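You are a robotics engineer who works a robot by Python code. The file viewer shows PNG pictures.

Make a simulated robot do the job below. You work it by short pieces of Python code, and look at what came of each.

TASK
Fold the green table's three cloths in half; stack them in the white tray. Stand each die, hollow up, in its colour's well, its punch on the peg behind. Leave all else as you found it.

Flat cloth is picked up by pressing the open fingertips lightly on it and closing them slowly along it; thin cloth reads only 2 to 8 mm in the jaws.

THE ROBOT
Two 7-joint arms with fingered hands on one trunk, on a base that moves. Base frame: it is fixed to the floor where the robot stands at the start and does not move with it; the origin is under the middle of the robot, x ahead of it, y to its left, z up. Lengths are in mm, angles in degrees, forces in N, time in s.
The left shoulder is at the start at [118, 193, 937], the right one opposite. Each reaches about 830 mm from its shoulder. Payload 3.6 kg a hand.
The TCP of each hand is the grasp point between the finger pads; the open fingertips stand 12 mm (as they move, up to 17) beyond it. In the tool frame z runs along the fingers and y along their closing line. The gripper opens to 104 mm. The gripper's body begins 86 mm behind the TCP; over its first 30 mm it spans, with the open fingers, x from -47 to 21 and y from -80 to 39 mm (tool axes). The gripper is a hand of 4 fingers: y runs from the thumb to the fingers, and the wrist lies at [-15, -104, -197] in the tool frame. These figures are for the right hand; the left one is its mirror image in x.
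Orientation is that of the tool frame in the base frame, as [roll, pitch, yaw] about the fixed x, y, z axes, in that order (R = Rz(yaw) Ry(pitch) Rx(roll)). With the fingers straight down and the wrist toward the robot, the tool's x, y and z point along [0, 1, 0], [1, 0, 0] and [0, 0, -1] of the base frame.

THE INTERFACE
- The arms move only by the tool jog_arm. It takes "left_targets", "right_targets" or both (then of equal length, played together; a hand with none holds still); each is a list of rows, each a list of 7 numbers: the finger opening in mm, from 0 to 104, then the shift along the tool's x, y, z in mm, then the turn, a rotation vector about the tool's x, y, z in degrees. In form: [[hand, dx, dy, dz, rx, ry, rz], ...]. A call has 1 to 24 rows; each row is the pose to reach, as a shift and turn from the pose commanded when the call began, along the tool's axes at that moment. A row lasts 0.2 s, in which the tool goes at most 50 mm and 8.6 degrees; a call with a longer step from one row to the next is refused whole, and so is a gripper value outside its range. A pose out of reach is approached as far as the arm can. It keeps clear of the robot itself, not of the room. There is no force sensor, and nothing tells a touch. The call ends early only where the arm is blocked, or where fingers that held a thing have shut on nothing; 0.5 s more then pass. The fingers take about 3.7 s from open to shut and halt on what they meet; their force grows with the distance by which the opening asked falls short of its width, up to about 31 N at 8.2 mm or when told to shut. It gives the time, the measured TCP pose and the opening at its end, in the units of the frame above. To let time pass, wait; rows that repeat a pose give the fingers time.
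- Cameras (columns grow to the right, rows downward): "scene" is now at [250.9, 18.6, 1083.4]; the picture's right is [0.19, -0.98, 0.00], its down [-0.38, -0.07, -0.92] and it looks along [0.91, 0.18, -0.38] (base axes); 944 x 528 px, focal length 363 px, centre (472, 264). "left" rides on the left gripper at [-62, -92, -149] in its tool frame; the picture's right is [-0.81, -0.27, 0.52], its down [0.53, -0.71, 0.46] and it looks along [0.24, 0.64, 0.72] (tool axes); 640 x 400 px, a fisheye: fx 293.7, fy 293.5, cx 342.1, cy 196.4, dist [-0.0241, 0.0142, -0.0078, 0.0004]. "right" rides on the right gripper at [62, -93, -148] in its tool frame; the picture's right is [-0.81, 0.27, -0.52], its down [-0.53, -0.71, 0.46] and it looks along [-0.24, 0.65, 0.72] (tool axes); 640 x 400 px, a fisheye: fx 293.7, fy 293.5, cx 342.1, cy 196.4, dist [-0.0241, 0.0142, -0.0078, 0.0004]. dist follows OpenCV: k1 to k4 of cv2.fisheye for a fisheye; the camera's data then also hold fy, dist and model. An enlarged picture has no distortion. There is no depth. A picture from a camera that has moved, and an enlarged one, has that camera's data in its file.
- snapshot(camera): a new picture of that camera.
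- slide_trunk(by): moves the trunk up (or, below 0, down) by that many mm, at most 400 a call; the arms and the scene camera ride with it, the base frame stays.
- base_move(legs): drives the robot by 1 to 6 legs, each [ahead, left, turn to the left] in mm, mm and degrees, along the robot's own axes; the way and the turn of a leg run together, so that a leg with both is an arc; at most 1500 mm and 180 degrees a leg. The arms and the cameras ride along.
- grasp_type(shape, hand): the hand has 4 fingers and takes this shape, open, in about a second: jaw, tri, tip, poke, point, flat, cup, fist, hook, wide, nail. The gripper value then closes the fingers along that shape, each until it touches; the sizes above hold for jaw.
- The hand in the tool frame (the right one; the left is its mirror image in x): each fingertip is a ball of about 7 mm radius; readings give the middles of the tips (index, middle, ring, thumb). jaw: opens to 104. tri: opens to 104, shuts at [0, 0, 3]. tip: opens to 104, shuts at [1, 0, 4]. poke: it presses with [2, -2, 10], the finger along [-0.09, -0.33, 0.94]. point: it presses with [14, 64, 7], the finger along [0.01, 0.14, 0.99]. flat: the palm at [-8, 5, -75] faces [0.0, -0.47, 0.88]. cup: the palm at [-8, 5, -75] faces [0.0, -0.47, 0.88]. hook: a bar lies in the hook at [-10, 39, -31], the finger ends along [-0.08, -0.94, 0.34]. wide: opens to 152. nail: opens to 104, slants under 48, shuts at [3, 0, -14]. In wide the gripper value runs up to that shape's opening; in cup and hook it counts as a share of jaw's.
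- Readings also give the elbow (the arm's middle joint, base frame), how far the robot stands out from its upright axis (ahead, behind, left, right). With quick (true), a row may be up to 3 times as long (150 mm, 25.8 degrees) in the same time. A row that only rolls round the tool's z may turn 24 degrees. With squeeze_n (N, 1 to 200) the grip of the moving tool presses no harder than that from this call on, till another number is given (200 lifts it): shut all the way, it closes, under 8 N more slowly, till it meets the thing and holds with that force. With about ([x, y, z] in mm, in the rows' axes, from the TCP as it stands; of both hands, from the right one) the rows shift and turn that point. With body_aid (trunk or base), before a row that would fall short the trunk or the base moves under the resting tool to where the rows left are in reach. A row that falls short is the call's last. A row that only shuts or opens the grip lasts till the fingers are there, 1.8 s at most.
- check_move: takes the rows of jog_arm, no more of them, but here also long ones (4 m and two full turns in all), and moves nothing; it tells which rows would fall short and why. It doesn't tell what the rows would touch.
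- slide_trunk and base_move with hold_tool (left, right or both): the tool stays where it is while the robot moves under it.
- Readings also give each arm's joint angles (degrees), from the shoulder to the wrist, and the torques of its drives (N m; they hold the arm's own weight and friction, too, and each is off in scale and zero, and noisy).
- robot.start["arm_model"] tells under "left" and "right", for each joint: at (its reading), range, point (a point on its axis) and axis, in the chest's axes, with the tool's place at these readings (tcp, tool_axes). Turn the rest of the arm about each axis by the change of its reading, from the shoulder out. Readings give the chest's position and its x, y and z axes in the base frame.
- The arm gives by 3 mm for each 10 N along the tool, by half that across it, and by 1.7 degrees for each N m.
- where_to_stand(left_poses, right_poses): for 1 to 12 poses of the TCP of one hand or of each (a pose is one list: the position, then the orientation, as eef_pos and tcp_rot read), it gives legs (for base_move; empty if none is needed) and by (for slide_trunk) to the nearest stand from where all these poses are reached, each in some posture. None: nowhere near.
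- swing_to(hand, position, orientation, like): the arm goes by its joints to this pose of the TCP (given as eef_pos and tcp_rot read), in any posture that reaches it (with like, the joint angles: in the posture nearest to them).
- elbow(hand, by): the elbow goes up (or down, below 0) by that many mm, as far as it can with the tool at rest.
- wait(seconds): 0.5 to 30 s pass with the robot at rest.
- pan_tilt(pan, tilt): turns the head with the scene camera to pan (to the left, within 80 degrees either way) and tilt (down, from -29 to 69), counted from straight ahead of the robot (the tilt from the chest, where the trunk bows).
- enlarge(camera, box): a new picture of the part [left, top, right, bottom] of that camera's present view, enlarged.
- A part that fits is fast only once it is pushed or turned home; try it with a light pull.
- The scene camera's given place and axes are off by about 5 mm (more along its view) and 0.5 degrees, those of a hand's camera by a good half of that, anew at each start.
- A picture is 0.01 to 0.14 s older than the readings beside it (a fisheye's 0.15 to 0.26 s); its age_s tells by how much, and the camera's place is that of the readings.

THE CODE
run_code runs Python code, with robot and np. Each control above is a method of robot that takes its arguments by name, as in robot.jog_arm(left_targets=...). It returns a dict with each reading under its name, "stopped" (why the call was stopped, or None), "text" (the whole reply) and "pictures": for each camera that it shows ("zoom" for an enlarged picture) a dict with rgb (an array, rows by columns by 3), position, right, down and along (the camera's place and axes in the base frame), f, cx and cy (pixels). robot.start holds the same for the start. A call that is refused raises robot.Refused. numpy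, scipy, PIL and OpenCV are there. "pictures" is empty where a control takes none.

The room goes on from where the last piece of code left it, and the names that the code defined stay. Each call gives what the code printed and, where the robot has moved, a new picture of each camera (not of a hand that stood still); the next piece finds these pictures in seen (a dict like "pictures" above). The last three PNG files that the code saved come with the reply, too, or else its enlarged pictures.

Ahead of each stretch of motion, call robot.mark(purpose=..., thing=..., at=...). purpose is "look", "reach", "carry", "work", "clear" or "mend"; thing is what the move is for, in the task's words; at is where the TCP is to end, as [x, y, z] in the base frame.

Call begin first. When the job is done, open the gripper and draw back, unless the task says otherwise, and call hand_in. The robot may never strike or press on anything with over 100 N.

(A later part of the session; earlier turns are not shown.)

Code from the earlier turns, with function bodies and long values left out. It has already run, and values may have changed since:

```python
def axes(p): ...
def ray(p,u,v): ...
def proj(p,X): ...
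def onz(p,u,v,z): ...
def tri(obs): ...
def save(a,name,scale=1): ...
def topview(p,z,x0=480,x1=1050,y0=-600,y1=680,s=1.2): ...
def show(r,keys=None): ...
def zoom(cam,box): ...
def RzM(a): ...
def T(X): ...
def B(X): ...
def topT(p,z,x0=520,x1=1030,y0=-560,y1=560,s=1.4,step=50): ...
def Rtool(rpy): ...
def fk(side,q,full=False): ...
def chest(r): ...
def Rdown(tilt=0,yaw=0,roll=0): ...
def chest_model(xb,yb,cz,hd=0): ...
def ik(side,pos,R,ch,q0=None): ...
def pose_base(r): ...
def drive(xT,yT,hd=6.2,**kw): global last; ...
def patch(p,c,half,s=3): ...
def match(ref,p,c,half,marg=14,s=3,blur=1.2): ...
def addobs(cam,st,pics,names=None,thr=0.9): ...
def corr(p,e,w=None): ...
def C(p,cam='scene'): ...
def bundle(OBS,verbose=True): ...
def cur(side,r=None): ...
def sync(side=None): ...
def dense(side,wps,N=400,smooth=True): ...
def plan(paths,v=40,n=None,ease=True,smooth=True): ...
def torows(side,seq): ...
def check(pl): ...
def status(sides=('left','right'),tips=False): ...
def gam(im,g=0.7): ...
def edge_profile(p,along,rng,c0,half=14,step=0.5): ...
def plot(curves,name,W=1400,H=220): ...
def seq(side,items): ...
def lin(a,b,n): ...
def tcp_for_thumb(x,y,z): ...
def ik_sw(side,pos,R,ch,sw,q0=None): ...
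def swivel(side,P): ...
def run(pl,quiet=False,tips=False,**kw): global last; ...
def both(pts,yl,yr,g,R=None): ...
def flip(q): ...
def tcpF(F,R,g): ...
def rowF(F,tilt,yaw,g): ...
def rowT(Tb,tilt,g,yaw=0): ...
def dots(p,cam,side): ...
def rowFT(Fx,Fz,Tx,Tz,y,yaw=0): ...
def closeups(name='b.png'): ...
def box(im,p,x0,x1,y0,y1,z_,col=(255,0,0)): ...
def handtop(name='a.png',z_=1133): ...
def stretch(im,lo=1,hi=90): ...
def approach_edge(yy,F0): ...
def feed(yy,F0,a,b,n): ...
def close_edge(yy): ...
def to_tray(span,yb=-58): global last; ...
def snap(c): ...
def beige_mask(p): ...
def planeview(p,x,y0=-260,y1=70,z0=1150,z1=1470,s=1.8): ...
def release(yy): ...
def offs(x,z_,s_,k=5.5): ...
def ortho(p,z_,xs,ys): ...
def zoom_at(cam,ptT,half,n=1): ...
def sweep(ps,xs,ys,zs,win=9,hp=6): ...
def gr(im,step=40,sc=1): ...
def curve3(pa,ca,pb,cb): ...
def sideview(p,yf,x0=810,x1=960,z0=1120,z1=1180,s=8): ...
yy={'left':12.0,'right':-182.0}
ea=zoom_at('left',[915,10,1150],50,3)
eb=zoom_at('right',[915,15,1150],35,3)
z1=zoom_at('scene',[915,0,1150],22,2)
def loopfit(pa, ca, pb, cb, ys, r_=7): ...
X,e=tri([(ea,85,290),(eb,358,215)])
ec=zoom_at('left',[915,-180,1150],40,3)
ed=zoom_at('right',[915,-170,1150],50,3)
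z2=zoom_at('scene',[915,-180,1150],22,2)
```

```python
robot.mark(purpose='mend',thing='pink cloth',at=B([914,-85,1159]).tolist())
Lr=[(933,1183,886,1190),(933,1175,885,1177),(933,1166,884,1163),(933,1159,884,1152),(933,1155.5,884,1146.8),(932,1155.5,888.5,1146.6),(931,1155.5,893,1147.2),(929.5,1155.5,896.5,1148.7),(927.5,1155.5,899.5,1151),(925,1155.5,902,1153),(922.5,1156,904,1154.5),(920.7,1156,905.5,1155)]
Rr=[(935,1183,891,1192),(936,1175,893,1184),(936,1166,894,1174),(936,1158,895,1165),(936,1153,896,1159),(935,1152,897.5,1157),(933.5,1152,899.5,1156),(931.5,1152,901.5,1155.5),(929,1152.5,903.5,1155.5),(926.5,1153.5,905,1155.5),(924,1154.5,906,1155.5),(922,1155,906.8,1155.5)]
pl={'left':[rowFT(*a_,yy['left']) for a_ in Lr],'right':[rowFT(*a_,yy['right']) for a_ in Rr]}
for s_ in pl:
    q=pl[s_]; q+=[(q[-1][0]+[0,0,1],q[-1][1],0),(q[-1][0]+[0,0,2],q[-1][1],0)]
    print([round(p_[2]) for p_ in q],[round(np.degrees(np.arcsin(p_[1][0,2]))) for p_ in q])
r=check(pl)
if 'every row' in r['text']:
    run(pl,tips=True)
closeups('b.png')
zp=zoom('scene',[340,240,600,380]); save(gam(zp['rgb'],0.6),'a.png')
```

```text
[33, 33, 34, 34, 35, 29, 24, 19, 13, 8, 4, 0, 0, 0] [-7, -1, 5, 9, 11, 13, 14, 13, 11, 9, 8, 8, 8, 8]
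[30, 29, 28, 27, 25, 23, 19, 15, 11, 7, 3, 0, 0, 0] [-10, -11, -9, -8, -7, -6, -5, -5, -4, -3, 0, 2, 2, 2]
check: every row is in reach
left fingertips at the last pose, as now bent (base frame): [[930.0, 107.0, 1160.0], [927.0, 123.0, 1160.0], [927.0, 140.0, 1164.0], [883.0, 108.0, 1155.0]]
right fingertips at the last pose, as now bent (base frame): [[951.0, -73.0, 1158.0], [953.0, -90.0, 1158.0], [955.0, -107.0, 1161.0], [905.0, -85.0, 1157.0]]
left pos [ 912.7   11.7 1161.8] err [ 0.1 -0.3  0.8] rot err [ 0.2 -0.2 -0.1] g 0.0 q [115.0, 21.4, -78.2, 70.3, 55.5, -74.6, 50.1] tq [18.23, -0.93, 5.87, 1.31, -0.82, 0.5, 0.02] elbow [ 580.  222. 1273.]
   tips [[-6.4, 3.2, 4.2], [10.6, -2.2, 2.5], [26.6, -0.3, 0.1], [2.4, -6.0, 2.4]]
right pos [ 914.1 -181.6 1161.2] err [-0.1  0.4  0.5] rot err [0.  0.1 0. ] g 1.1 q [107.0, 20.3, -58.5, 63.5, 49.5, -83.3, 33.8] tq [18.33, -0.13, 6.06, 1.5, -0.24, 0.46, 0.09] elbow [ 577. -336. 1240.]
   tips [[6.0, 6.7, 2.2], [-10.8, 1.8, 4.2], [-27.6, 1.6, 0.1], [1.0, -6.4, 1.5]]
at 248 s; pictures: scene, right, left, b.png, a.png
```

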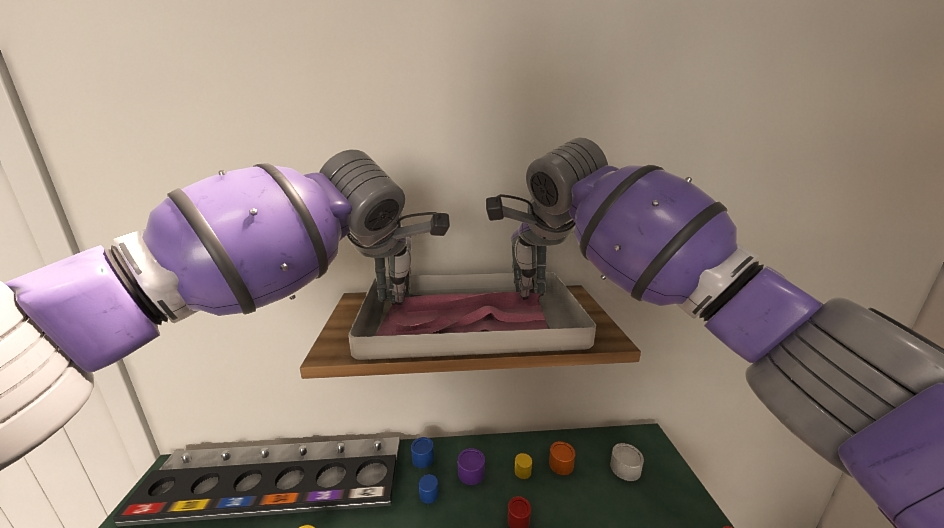

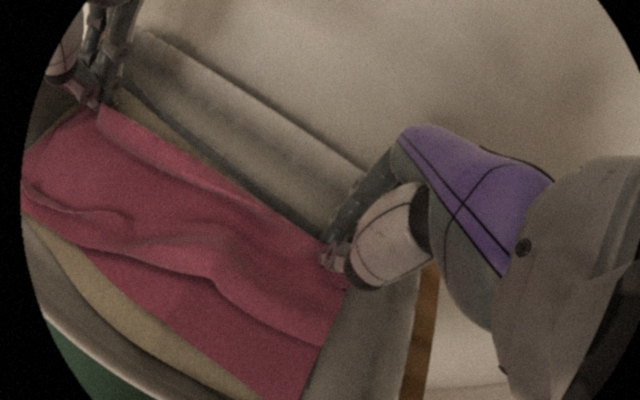

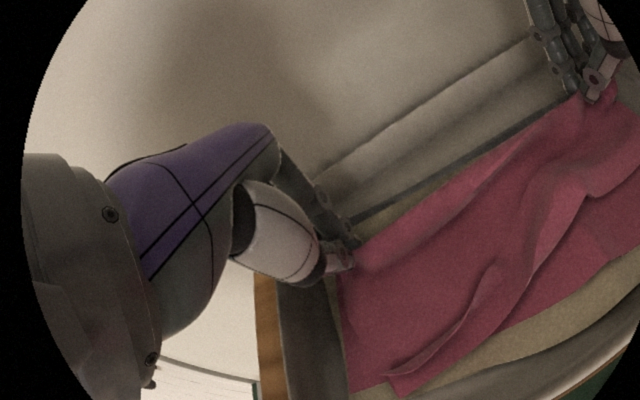

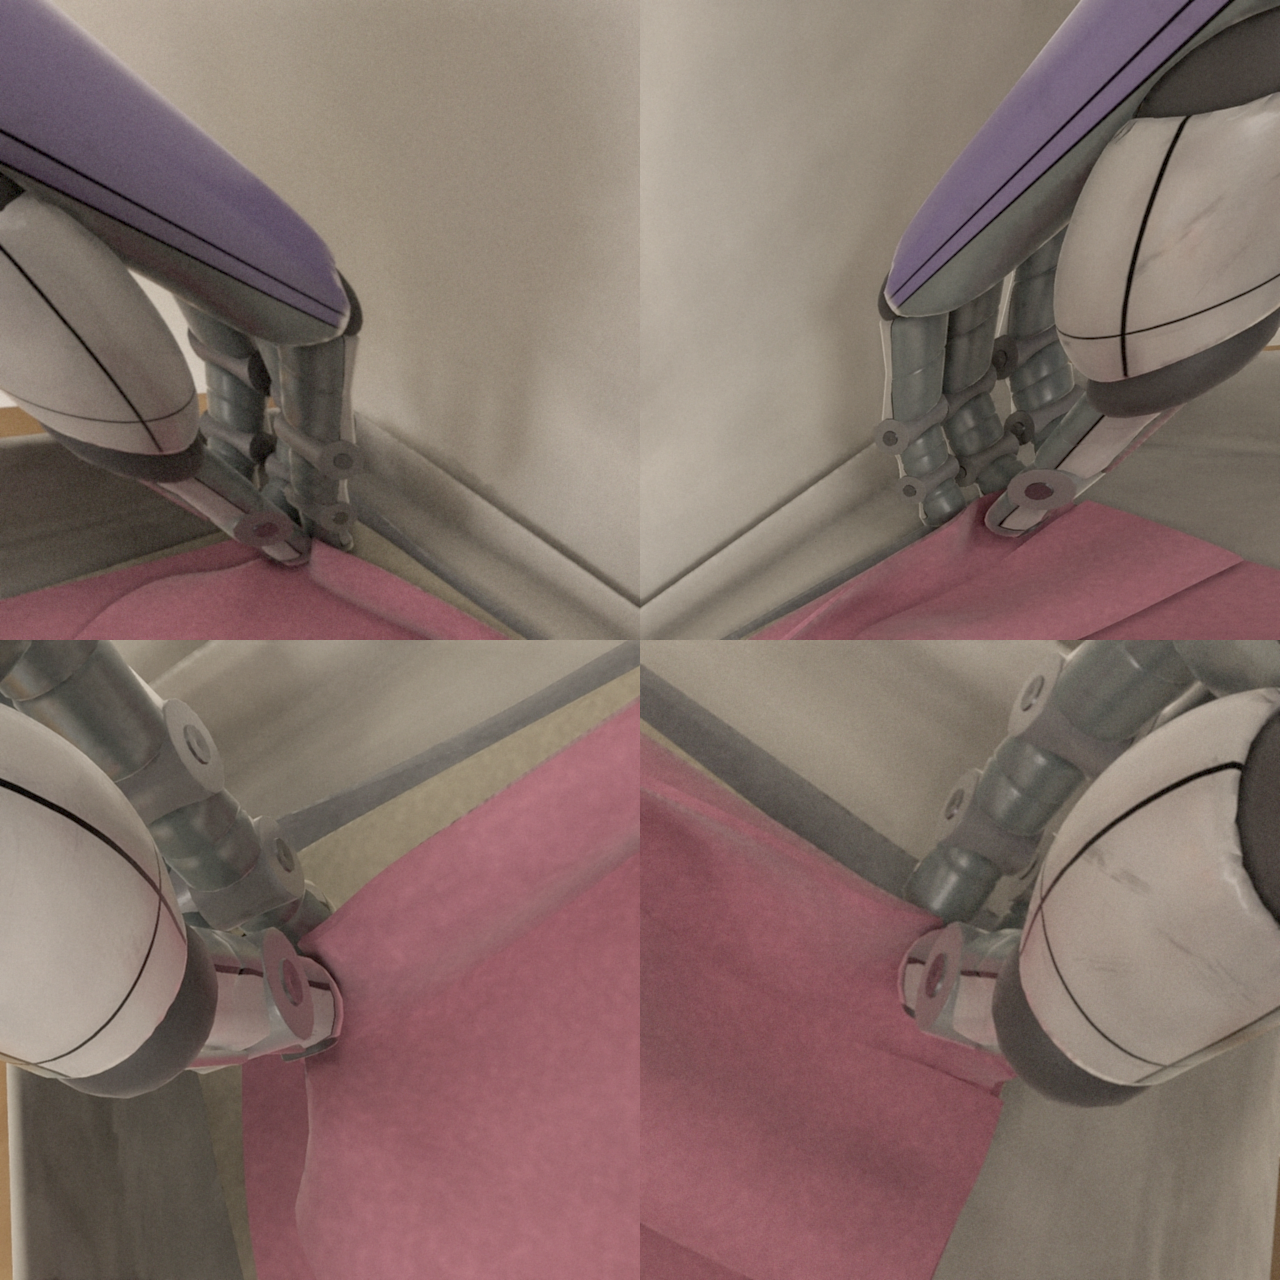

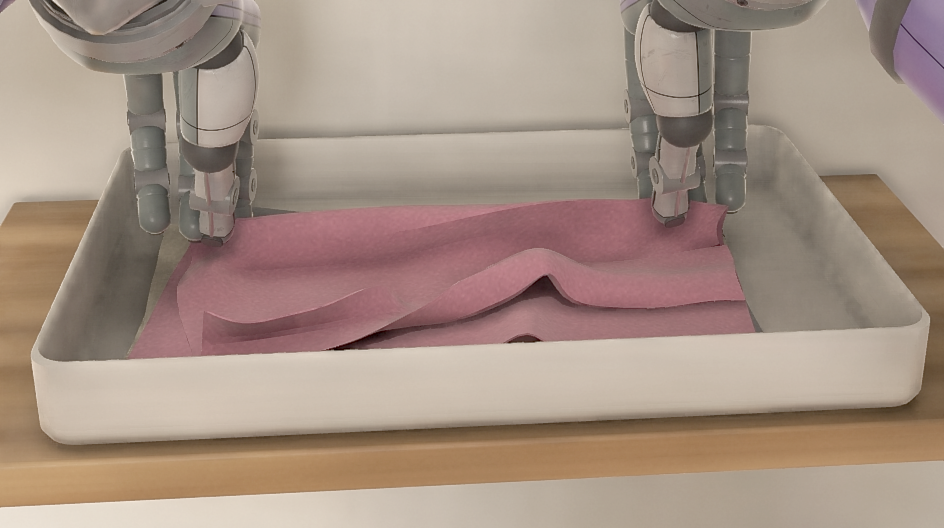

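```python
robot.mark(purpose='mend',thing='pink cloth',at=B([903,-85,1186]).tolist())
pl=plan({s_:([([903,yy[s_],1186],Rdown(6))],0) for s_ in yy},n=5)
run(pl,tips=True)
closeups('b.png')
zp=zoom('scene',[340,240,600,380]); save(gam(zp['rgb'],0.6),'a.png')
```

```text
left pos [ 902.9   12.1 1186. ] err [-0.1  0.1  0. ] rot err [-0.1 -0.2  0. ] g 0.0 q [117.5, 21.1, -76.5, 70.0, 58.2, -78.3, 48.6] tq [19.0, -1.43, 6.31, 1.47, -0.41, 0.42, 0.05] elbow [ 579.  220. 1285.]
   tips [[-7.0, 3.3, 3.6], [10.6, -2.2, 2.5], [26.6, -0.3, 0.1], [0.5, -2.5, 2.4]]
right pos [ 902.8 -181.5 1185.6] err [-0.2  0.5 -0.4] rot err [-0. -0.  0.] g 0.0 q [108.1, 23.9, -59.2, 71.9, 49.2, -84.2, 38.2] tq [18.16, -0.12, 6.57, 1.07, -0.29, 0.51, 0.06] elbow [ 572. -355. 1244.]
   tips [[4.8, 8.3, 3.2], [-10.6, 1.1, 4.4], [-28.1, 0.7, -0.5], [1.0, -3.8, 1.2]]
at 249 s; pictures: scene, right, left, b.png, a.png
```

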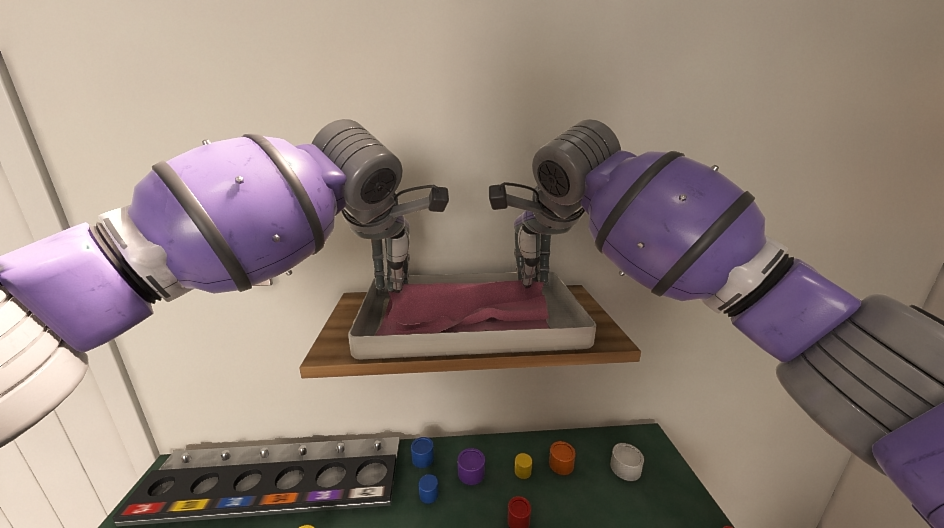

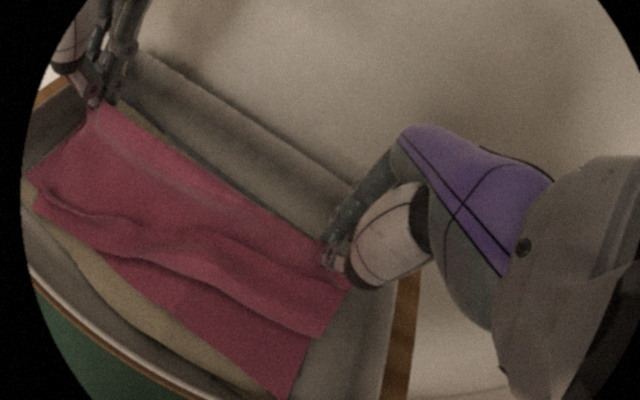

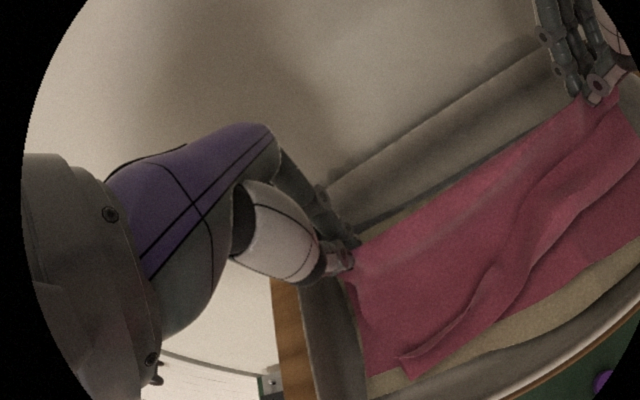

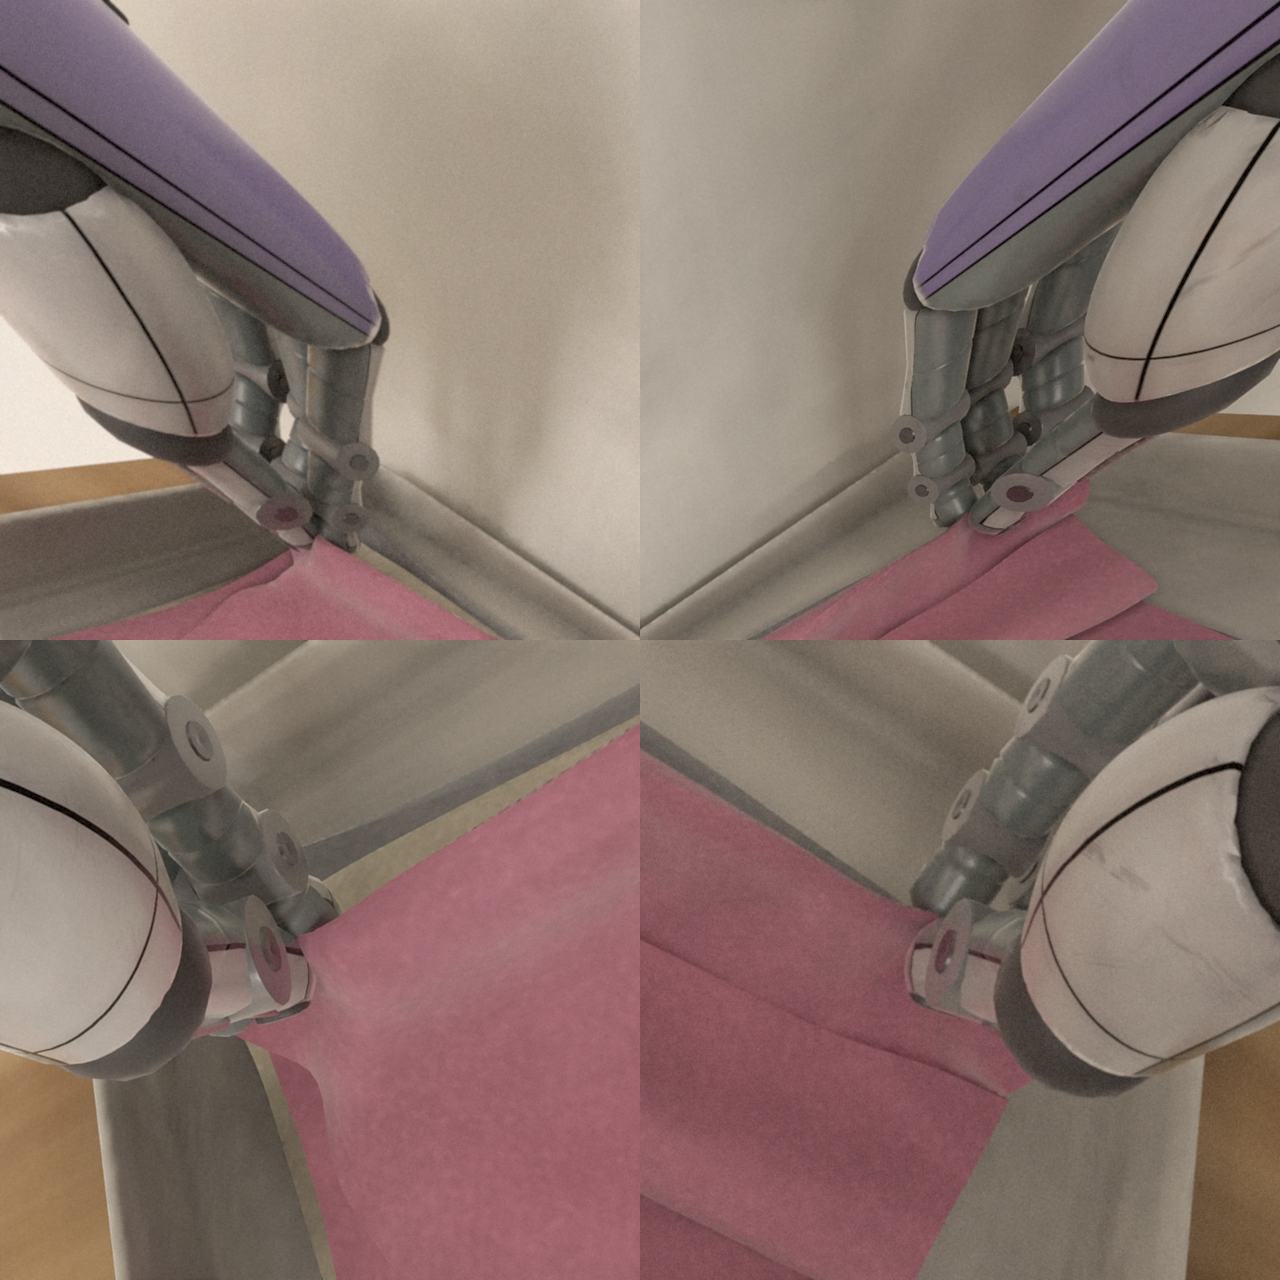

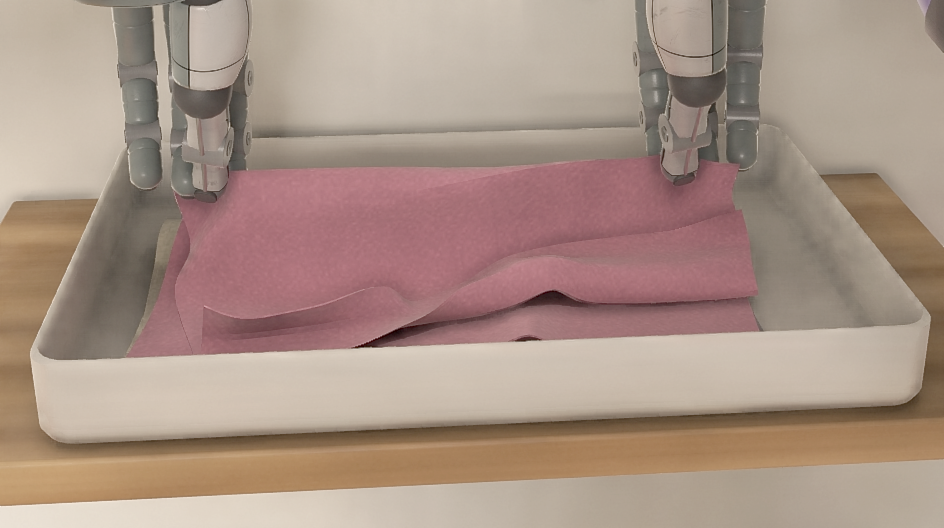

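```python
robot.mark(purpose='mend',thing='pink cloth',at=B([850,-82,1243]).tolist())
pl=plan({'left':([([882,15,1213],Rdown(8)),([852,19,1240],Rdown(10))],0),'right':([([880,-182,1215],Rdown(8)),([848,-182,1246],Rdown(10))],0)},v=13)
r=check(pl); print(len(pl['left']))
if 'every row' in r['text']:
    run(pl,tips=True)
handtop('a.png',z_=1138)
zp=zoom('scene',[340,230,600,380]); save(gam(zp['rgb'],0.6),'b.png')
```

```text
check: every row is in reach
left fingertips at the last pose, as now bent (base frame): [[849.0, 104.0, 1237.0], [842.0, 120.0, 1238.0], [842.0, 137.0, 1240.0], [843.0, 111.0, 1238.0]]
right fingertips at the last pose, as now bent (base frame): [[871.0, -83.0, 1244.0], [866.0, -100.0, 1242.0], [866.0, -117.0, 1246.0], [859.0, -89.0, 1244.0]]
10
left pos [ 852.1   18.8 1239.7] err [ 0.1 -0.2 -0.3] rot err [-0.   0.4  0. ] g 0.0 q [122.4, 27.7, -74.8, 85.5, 59.6, -85.7, 55.2] tq [17.42, -0.96, 6.34, -0.12, -0.88, 0.05, -0.01] elbow [ 564.  255. 1308.]
   tips [[-6.5, 3.1, 4.3], [10.6, -2.2, 2.5], [26.6, -0.3, 0.1], [0.5, -2.5, 2.4]]
right pos [ 848.  -181.3 1246.1] err [-0.   0.7  0.1] rot err [-0.  -0.1 -0.1] g 0.0 q [110.9, 29.2, -55.6, 88.0, 50.4, -93.8, 44.5] tq [16.03, 1.34, 6.66, 0.01, -0.82, 0.35, 0.09] elbow [ 560. -383. 1259.]
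   tips [[4.8, 8.3, 3.2], [-10.6, 1.1, 4.4], [-28.1, 0.7, -0.5], [1.0, -3.8, 1.2]]
at 252 s; pictures: scene, right, left, a.png, b.png
```

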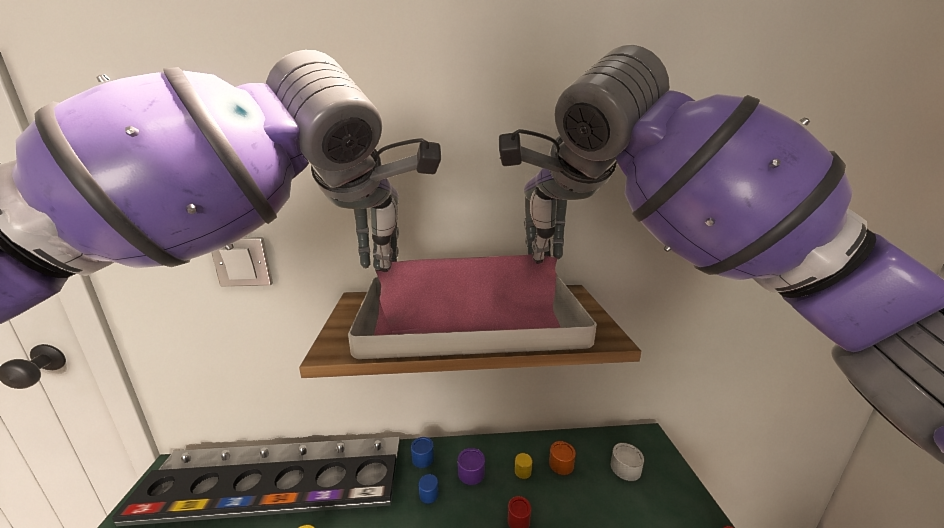

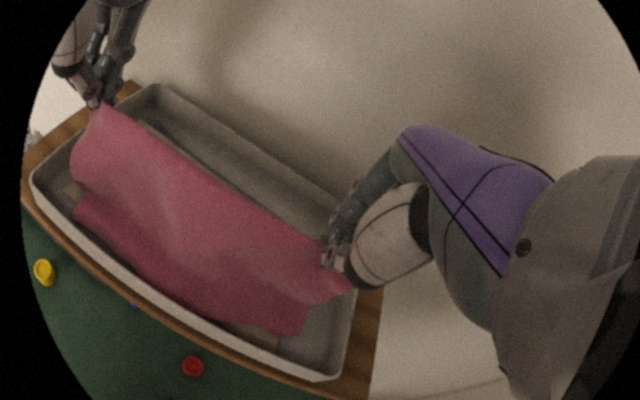

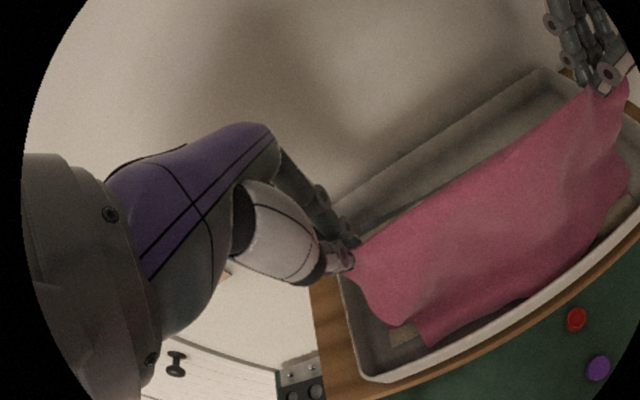

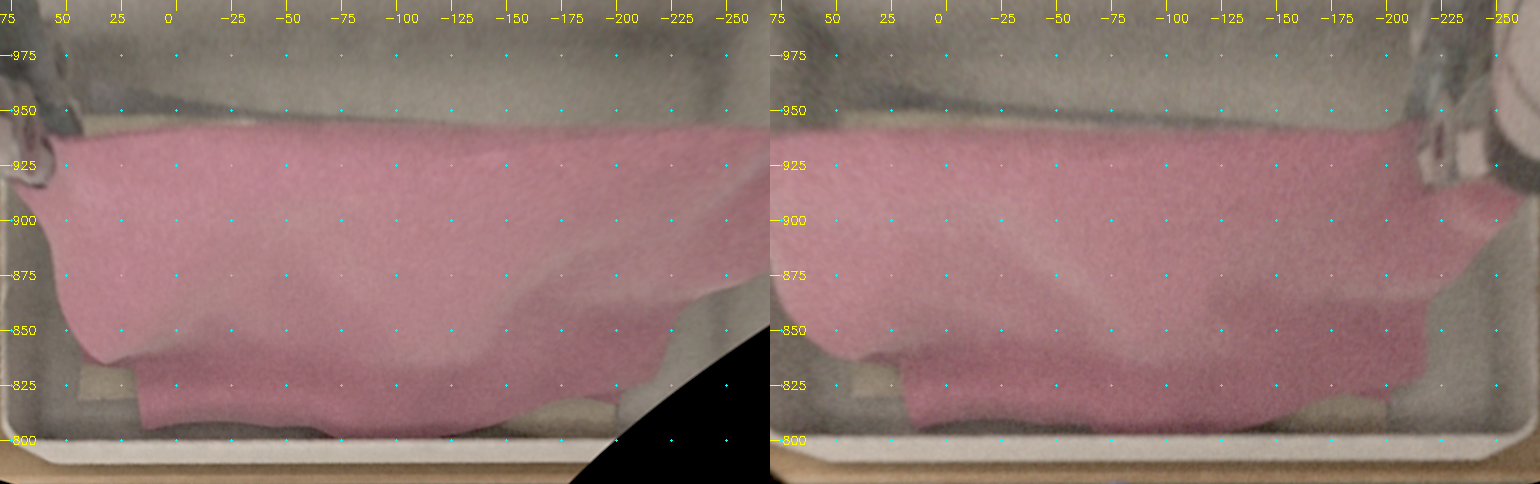

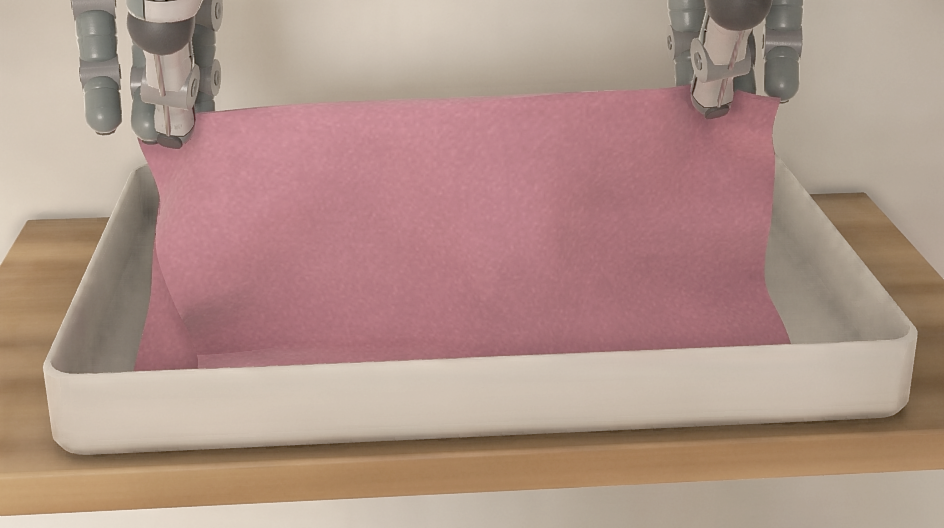

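```python
ea=zoom_at('left',[835,25,1185],65,3); eb=zoom_at('right',[835,25,1185],75,3); z1=zoom_at('scene',[840,10,1195],42,2)
save(np.vstack([np.hstack([gr(stretch(ea['rgb'])),gr(stretch(eb['rgb']))]),np.pad(gr(gam(z1['rgb'],0.6)),((0,0),(0,336),(0,0)))]),'a.png')
ec=zoom_at('left',[835,-205,1185],70,3); ed=zoom_at('right',[835,-205,1185],70,3); z2=zoom_at('scene',[840,-190,1195],42,2)
save(np.vstack([np.hstack([gr(stretch(ec['rgb'])),gr(stretch(ed['rgb']))]),np.pad(gr(gam(z2['rgb'],0.6)),((0,0),(0,336),(0,0)))]),'b.png')
```

```text
at 252 s; pictures: a.png, b.png
```

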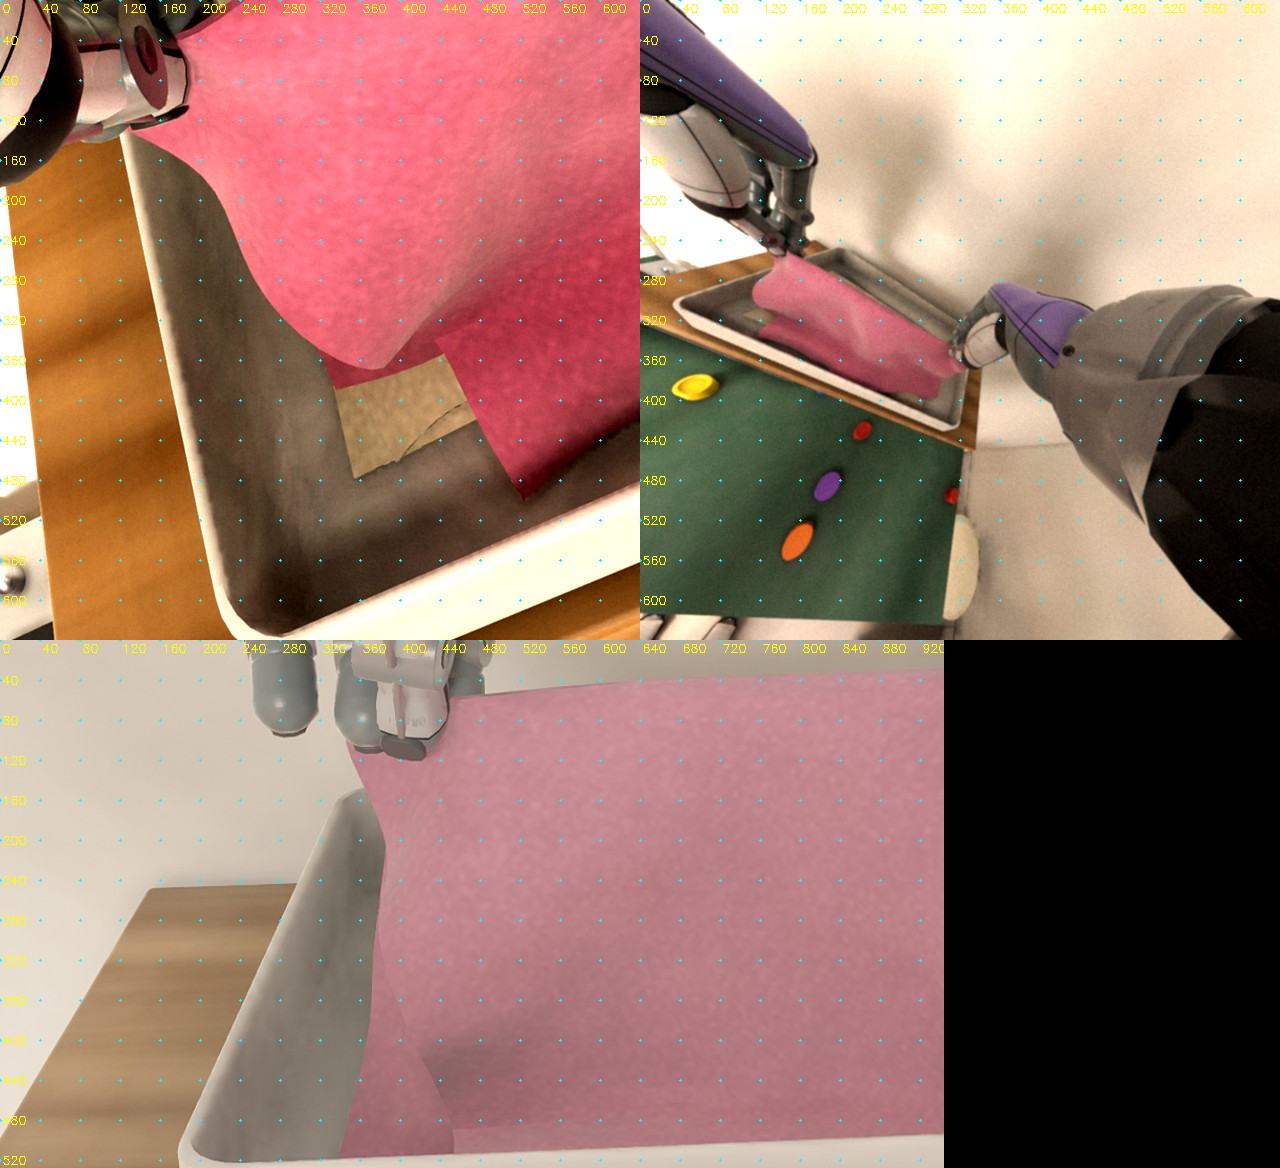

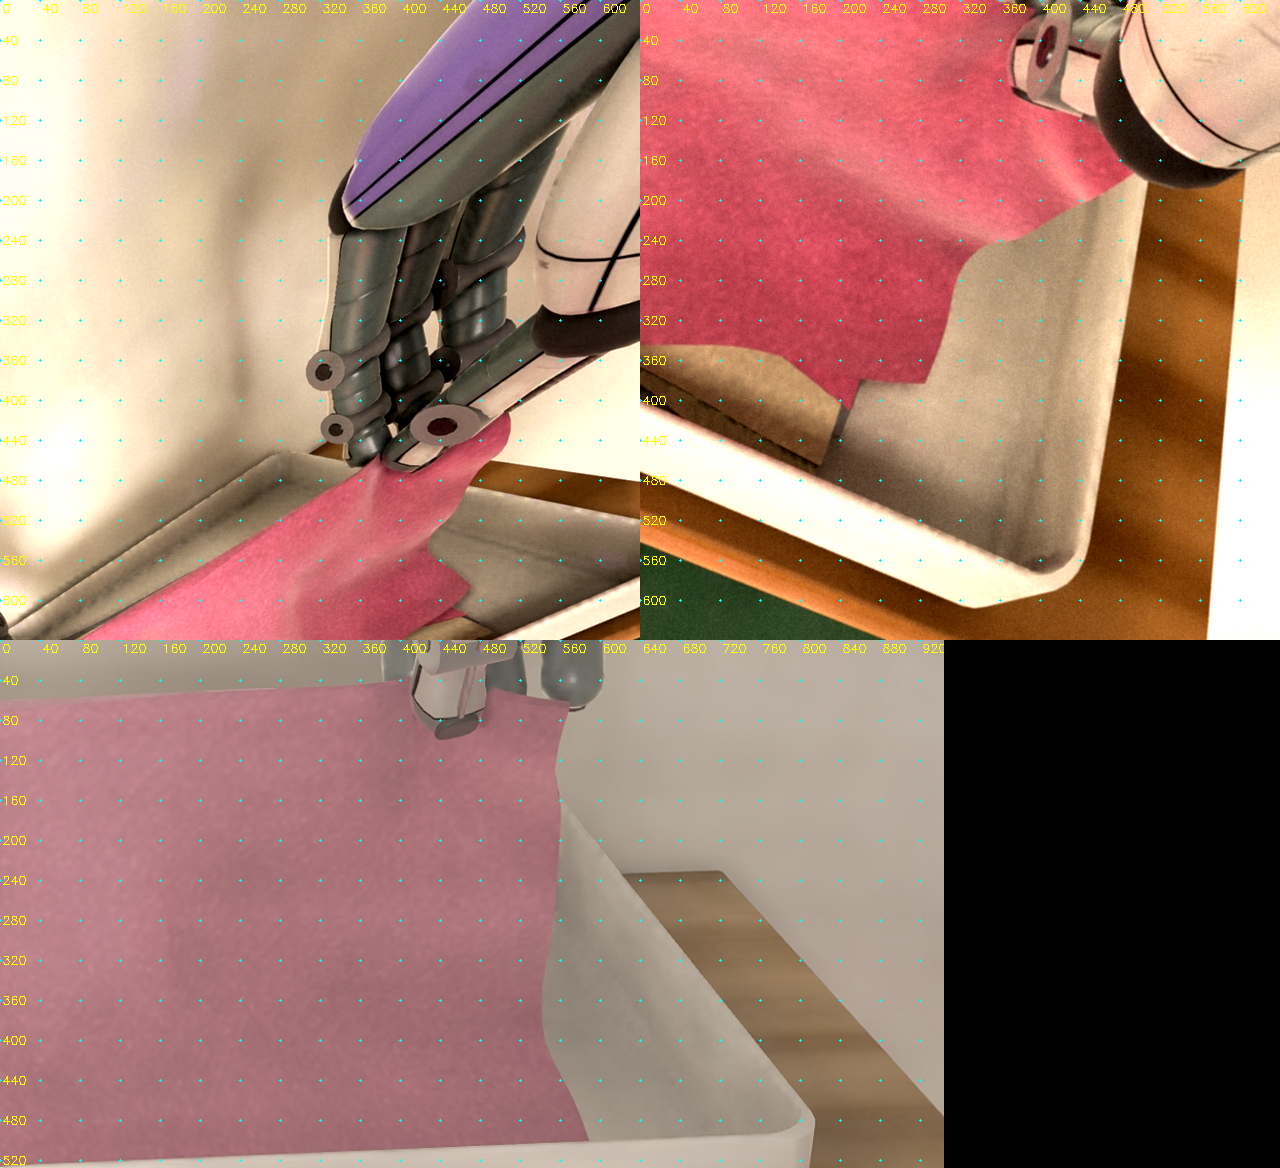

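```python
robot.mark(purpose='mend',thing='pink cloth',at=B([929,-82,1164]).tolist())
pl=plan({'left':([([898,20,1212],Rdown(12)),([928,20,1166],Rdown(14))],0),'right':([([897,-182,1214],Rdown(10)),([930,-182,1163],Rdown(10))],0)},v=14)
r=check(pl); print(len(pl['left']))
if 'every row' in r['text']:
    run(pl,tips=True)
handtop('a.png',z_=1138)
zp=zoom('scene',[340,230,600,380]); save(gam(zp['rgb'],0.6),'b.png')
```

```text
check: every row is in reach
left fingertips at the last pose, as now bent (base frame): [[926.0, 113.0, 1163.0], [918.0, 130.0, 1164.0], [917.0, 147.0, 1166.0], [919.0, 121.0, 1164.0]]
right fingertips at the last pose, as now bent (base frame): [[952.0, -74.0, 1161.0], [947.0, -91.0, 1159.0], [947.0, -108.0, 1163.0], [940.0, -80.0, 1161.0]]
12
left pos [ 928.    19.3 1165.4] err [ 0.  -0.7 -0.6] rot err [-0.2  0.3  0.1] g 0.0 q [114.3, 23.4, -79.0, 72.8, 50.5, -70.0, 52.9] tq [18.92, 0.03, 6.18, 0.57, -0.98, 0.16, -0.04] elbow [ 577.  232. 1268.]
   tips [[-6.2, 3.0, 4.1], [10.6, -2.2, 2.5], [26.6, -0.3, 0.1], [0.5, -2.5, 2.4]]
right pos [ 930.4 -181.  1163.3] err [0.4 1.  0.3] rot err [ 0.1 -0.1 -0. ] g 0.0 q [105.2, 22.9, -59.9, 69.0, 44.8, -76.7, 38.0] tq [18.06, 2.25, 6.57, 1.18, -0.76, 0.25, 0.07] elbow [ 574. -349. 1230.]
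   tips [[4.8, 8.3, 3.2], [-10.6, 1.1, 4.4], [-28.1, 0.7, -0.5], [1.0, -3.8, 1.2]]
at 255 s; pictures: scene, right, left, a.png, b.png
```

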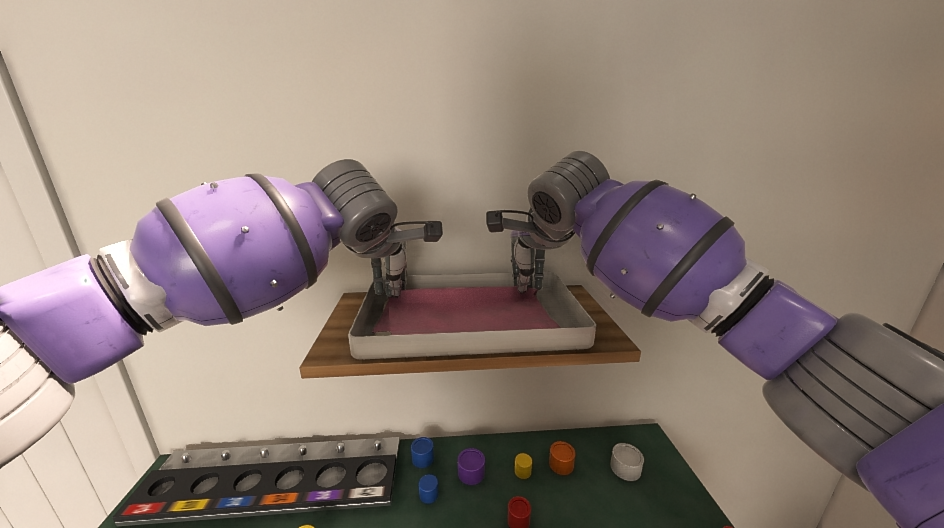

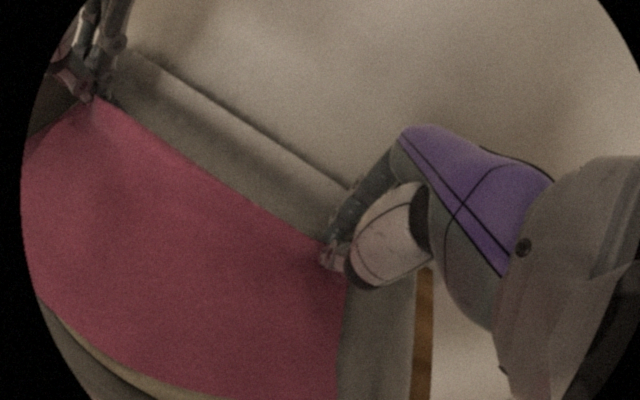

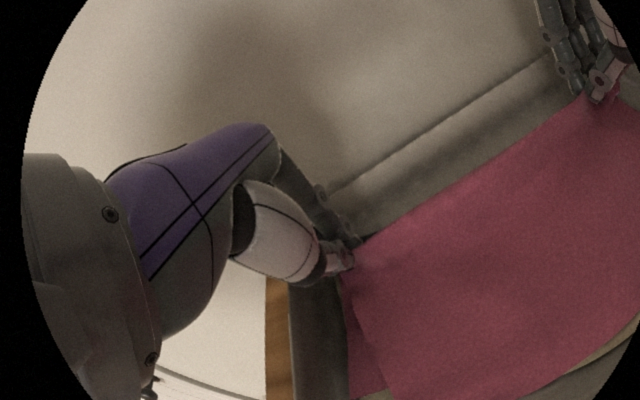

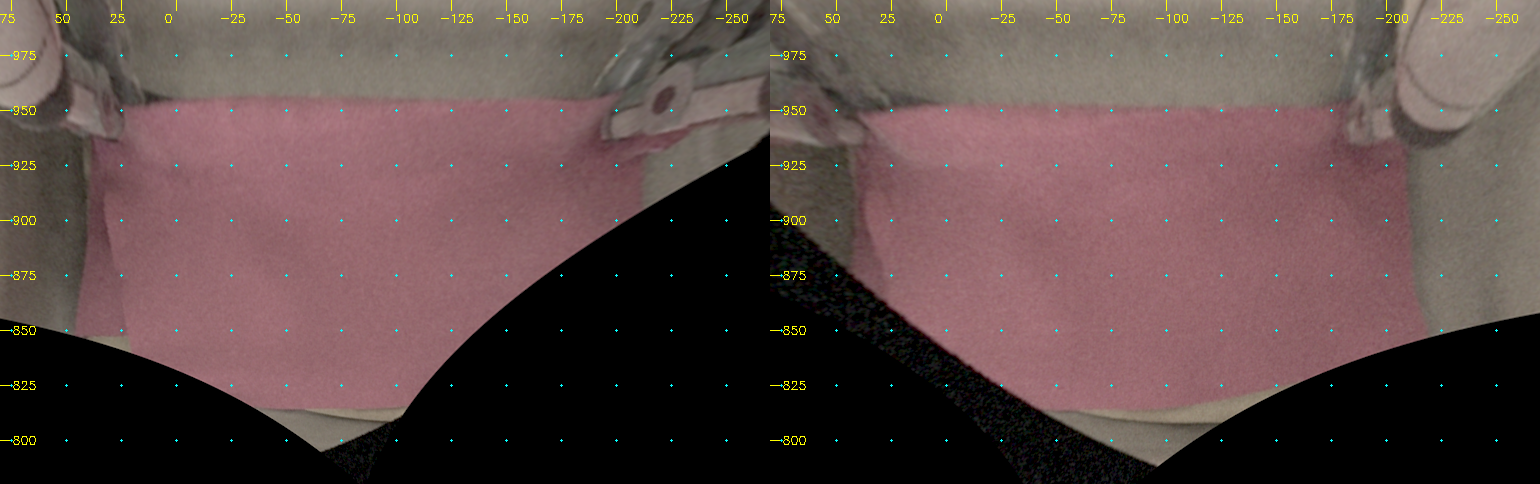

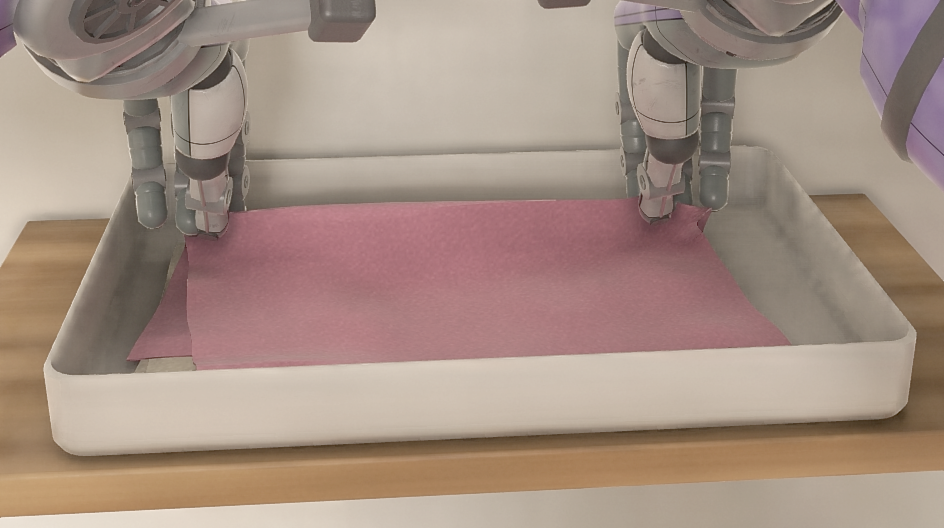

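```python
robot.mark(purpose='mend',thing='pink cloth',at=B([925,8,1172]).tolist())
pl={'left':[rowFT(*a_) for a_ in [(939,1164,916,1159,20),(943,1165,912,1159,20),(947,1168,908,1161,18),(950,1171,904,1163,14),(952,1173,900,1164,10),(953,1174,897,1164,8)]]}
print([round(p_[2]) for p_ in pl['left']])
run(pl,tips=True)
ea=zoom_at('left',[920,10,1150],65,3); eb=zoom_at('right',[920,10,1150],35,3); z1=zoom_at('scene',[900,0,1150],26,2)
save(np.vstack([np.hstack([gr(gam(ea['rgb'],0.55)),gr(gam(eb['rgb'],0.55))]),np.pad(gr(gam(z1['rgb'],0.6)),((0,0),(0,336),(0,0)))]),'a.png')
```

```text
[9, 17, 25, 32, 38, 42]
left pos [ 924.5    8.2 1172.1] err [ 0.2  0.2 -0.3] rot err [0.1 0.2 0.1] g 38.5 q [115.6, 20.5, -78.2, 69.2, 53.2, -72.6, 50.8] tq [19.69, -1.24, 6.38, 1.36, -0.51, 0.39, 0.0] elbow [ 582.  216. 1275.]
   tips [[-6.1, 27.9, 4.0], [10.6, 28.1, 3.6], [28.3, 26.6, -0.2], [0.0, -28.1, 2.8]]
at 257 s; pictures: scene, left, a.png
```

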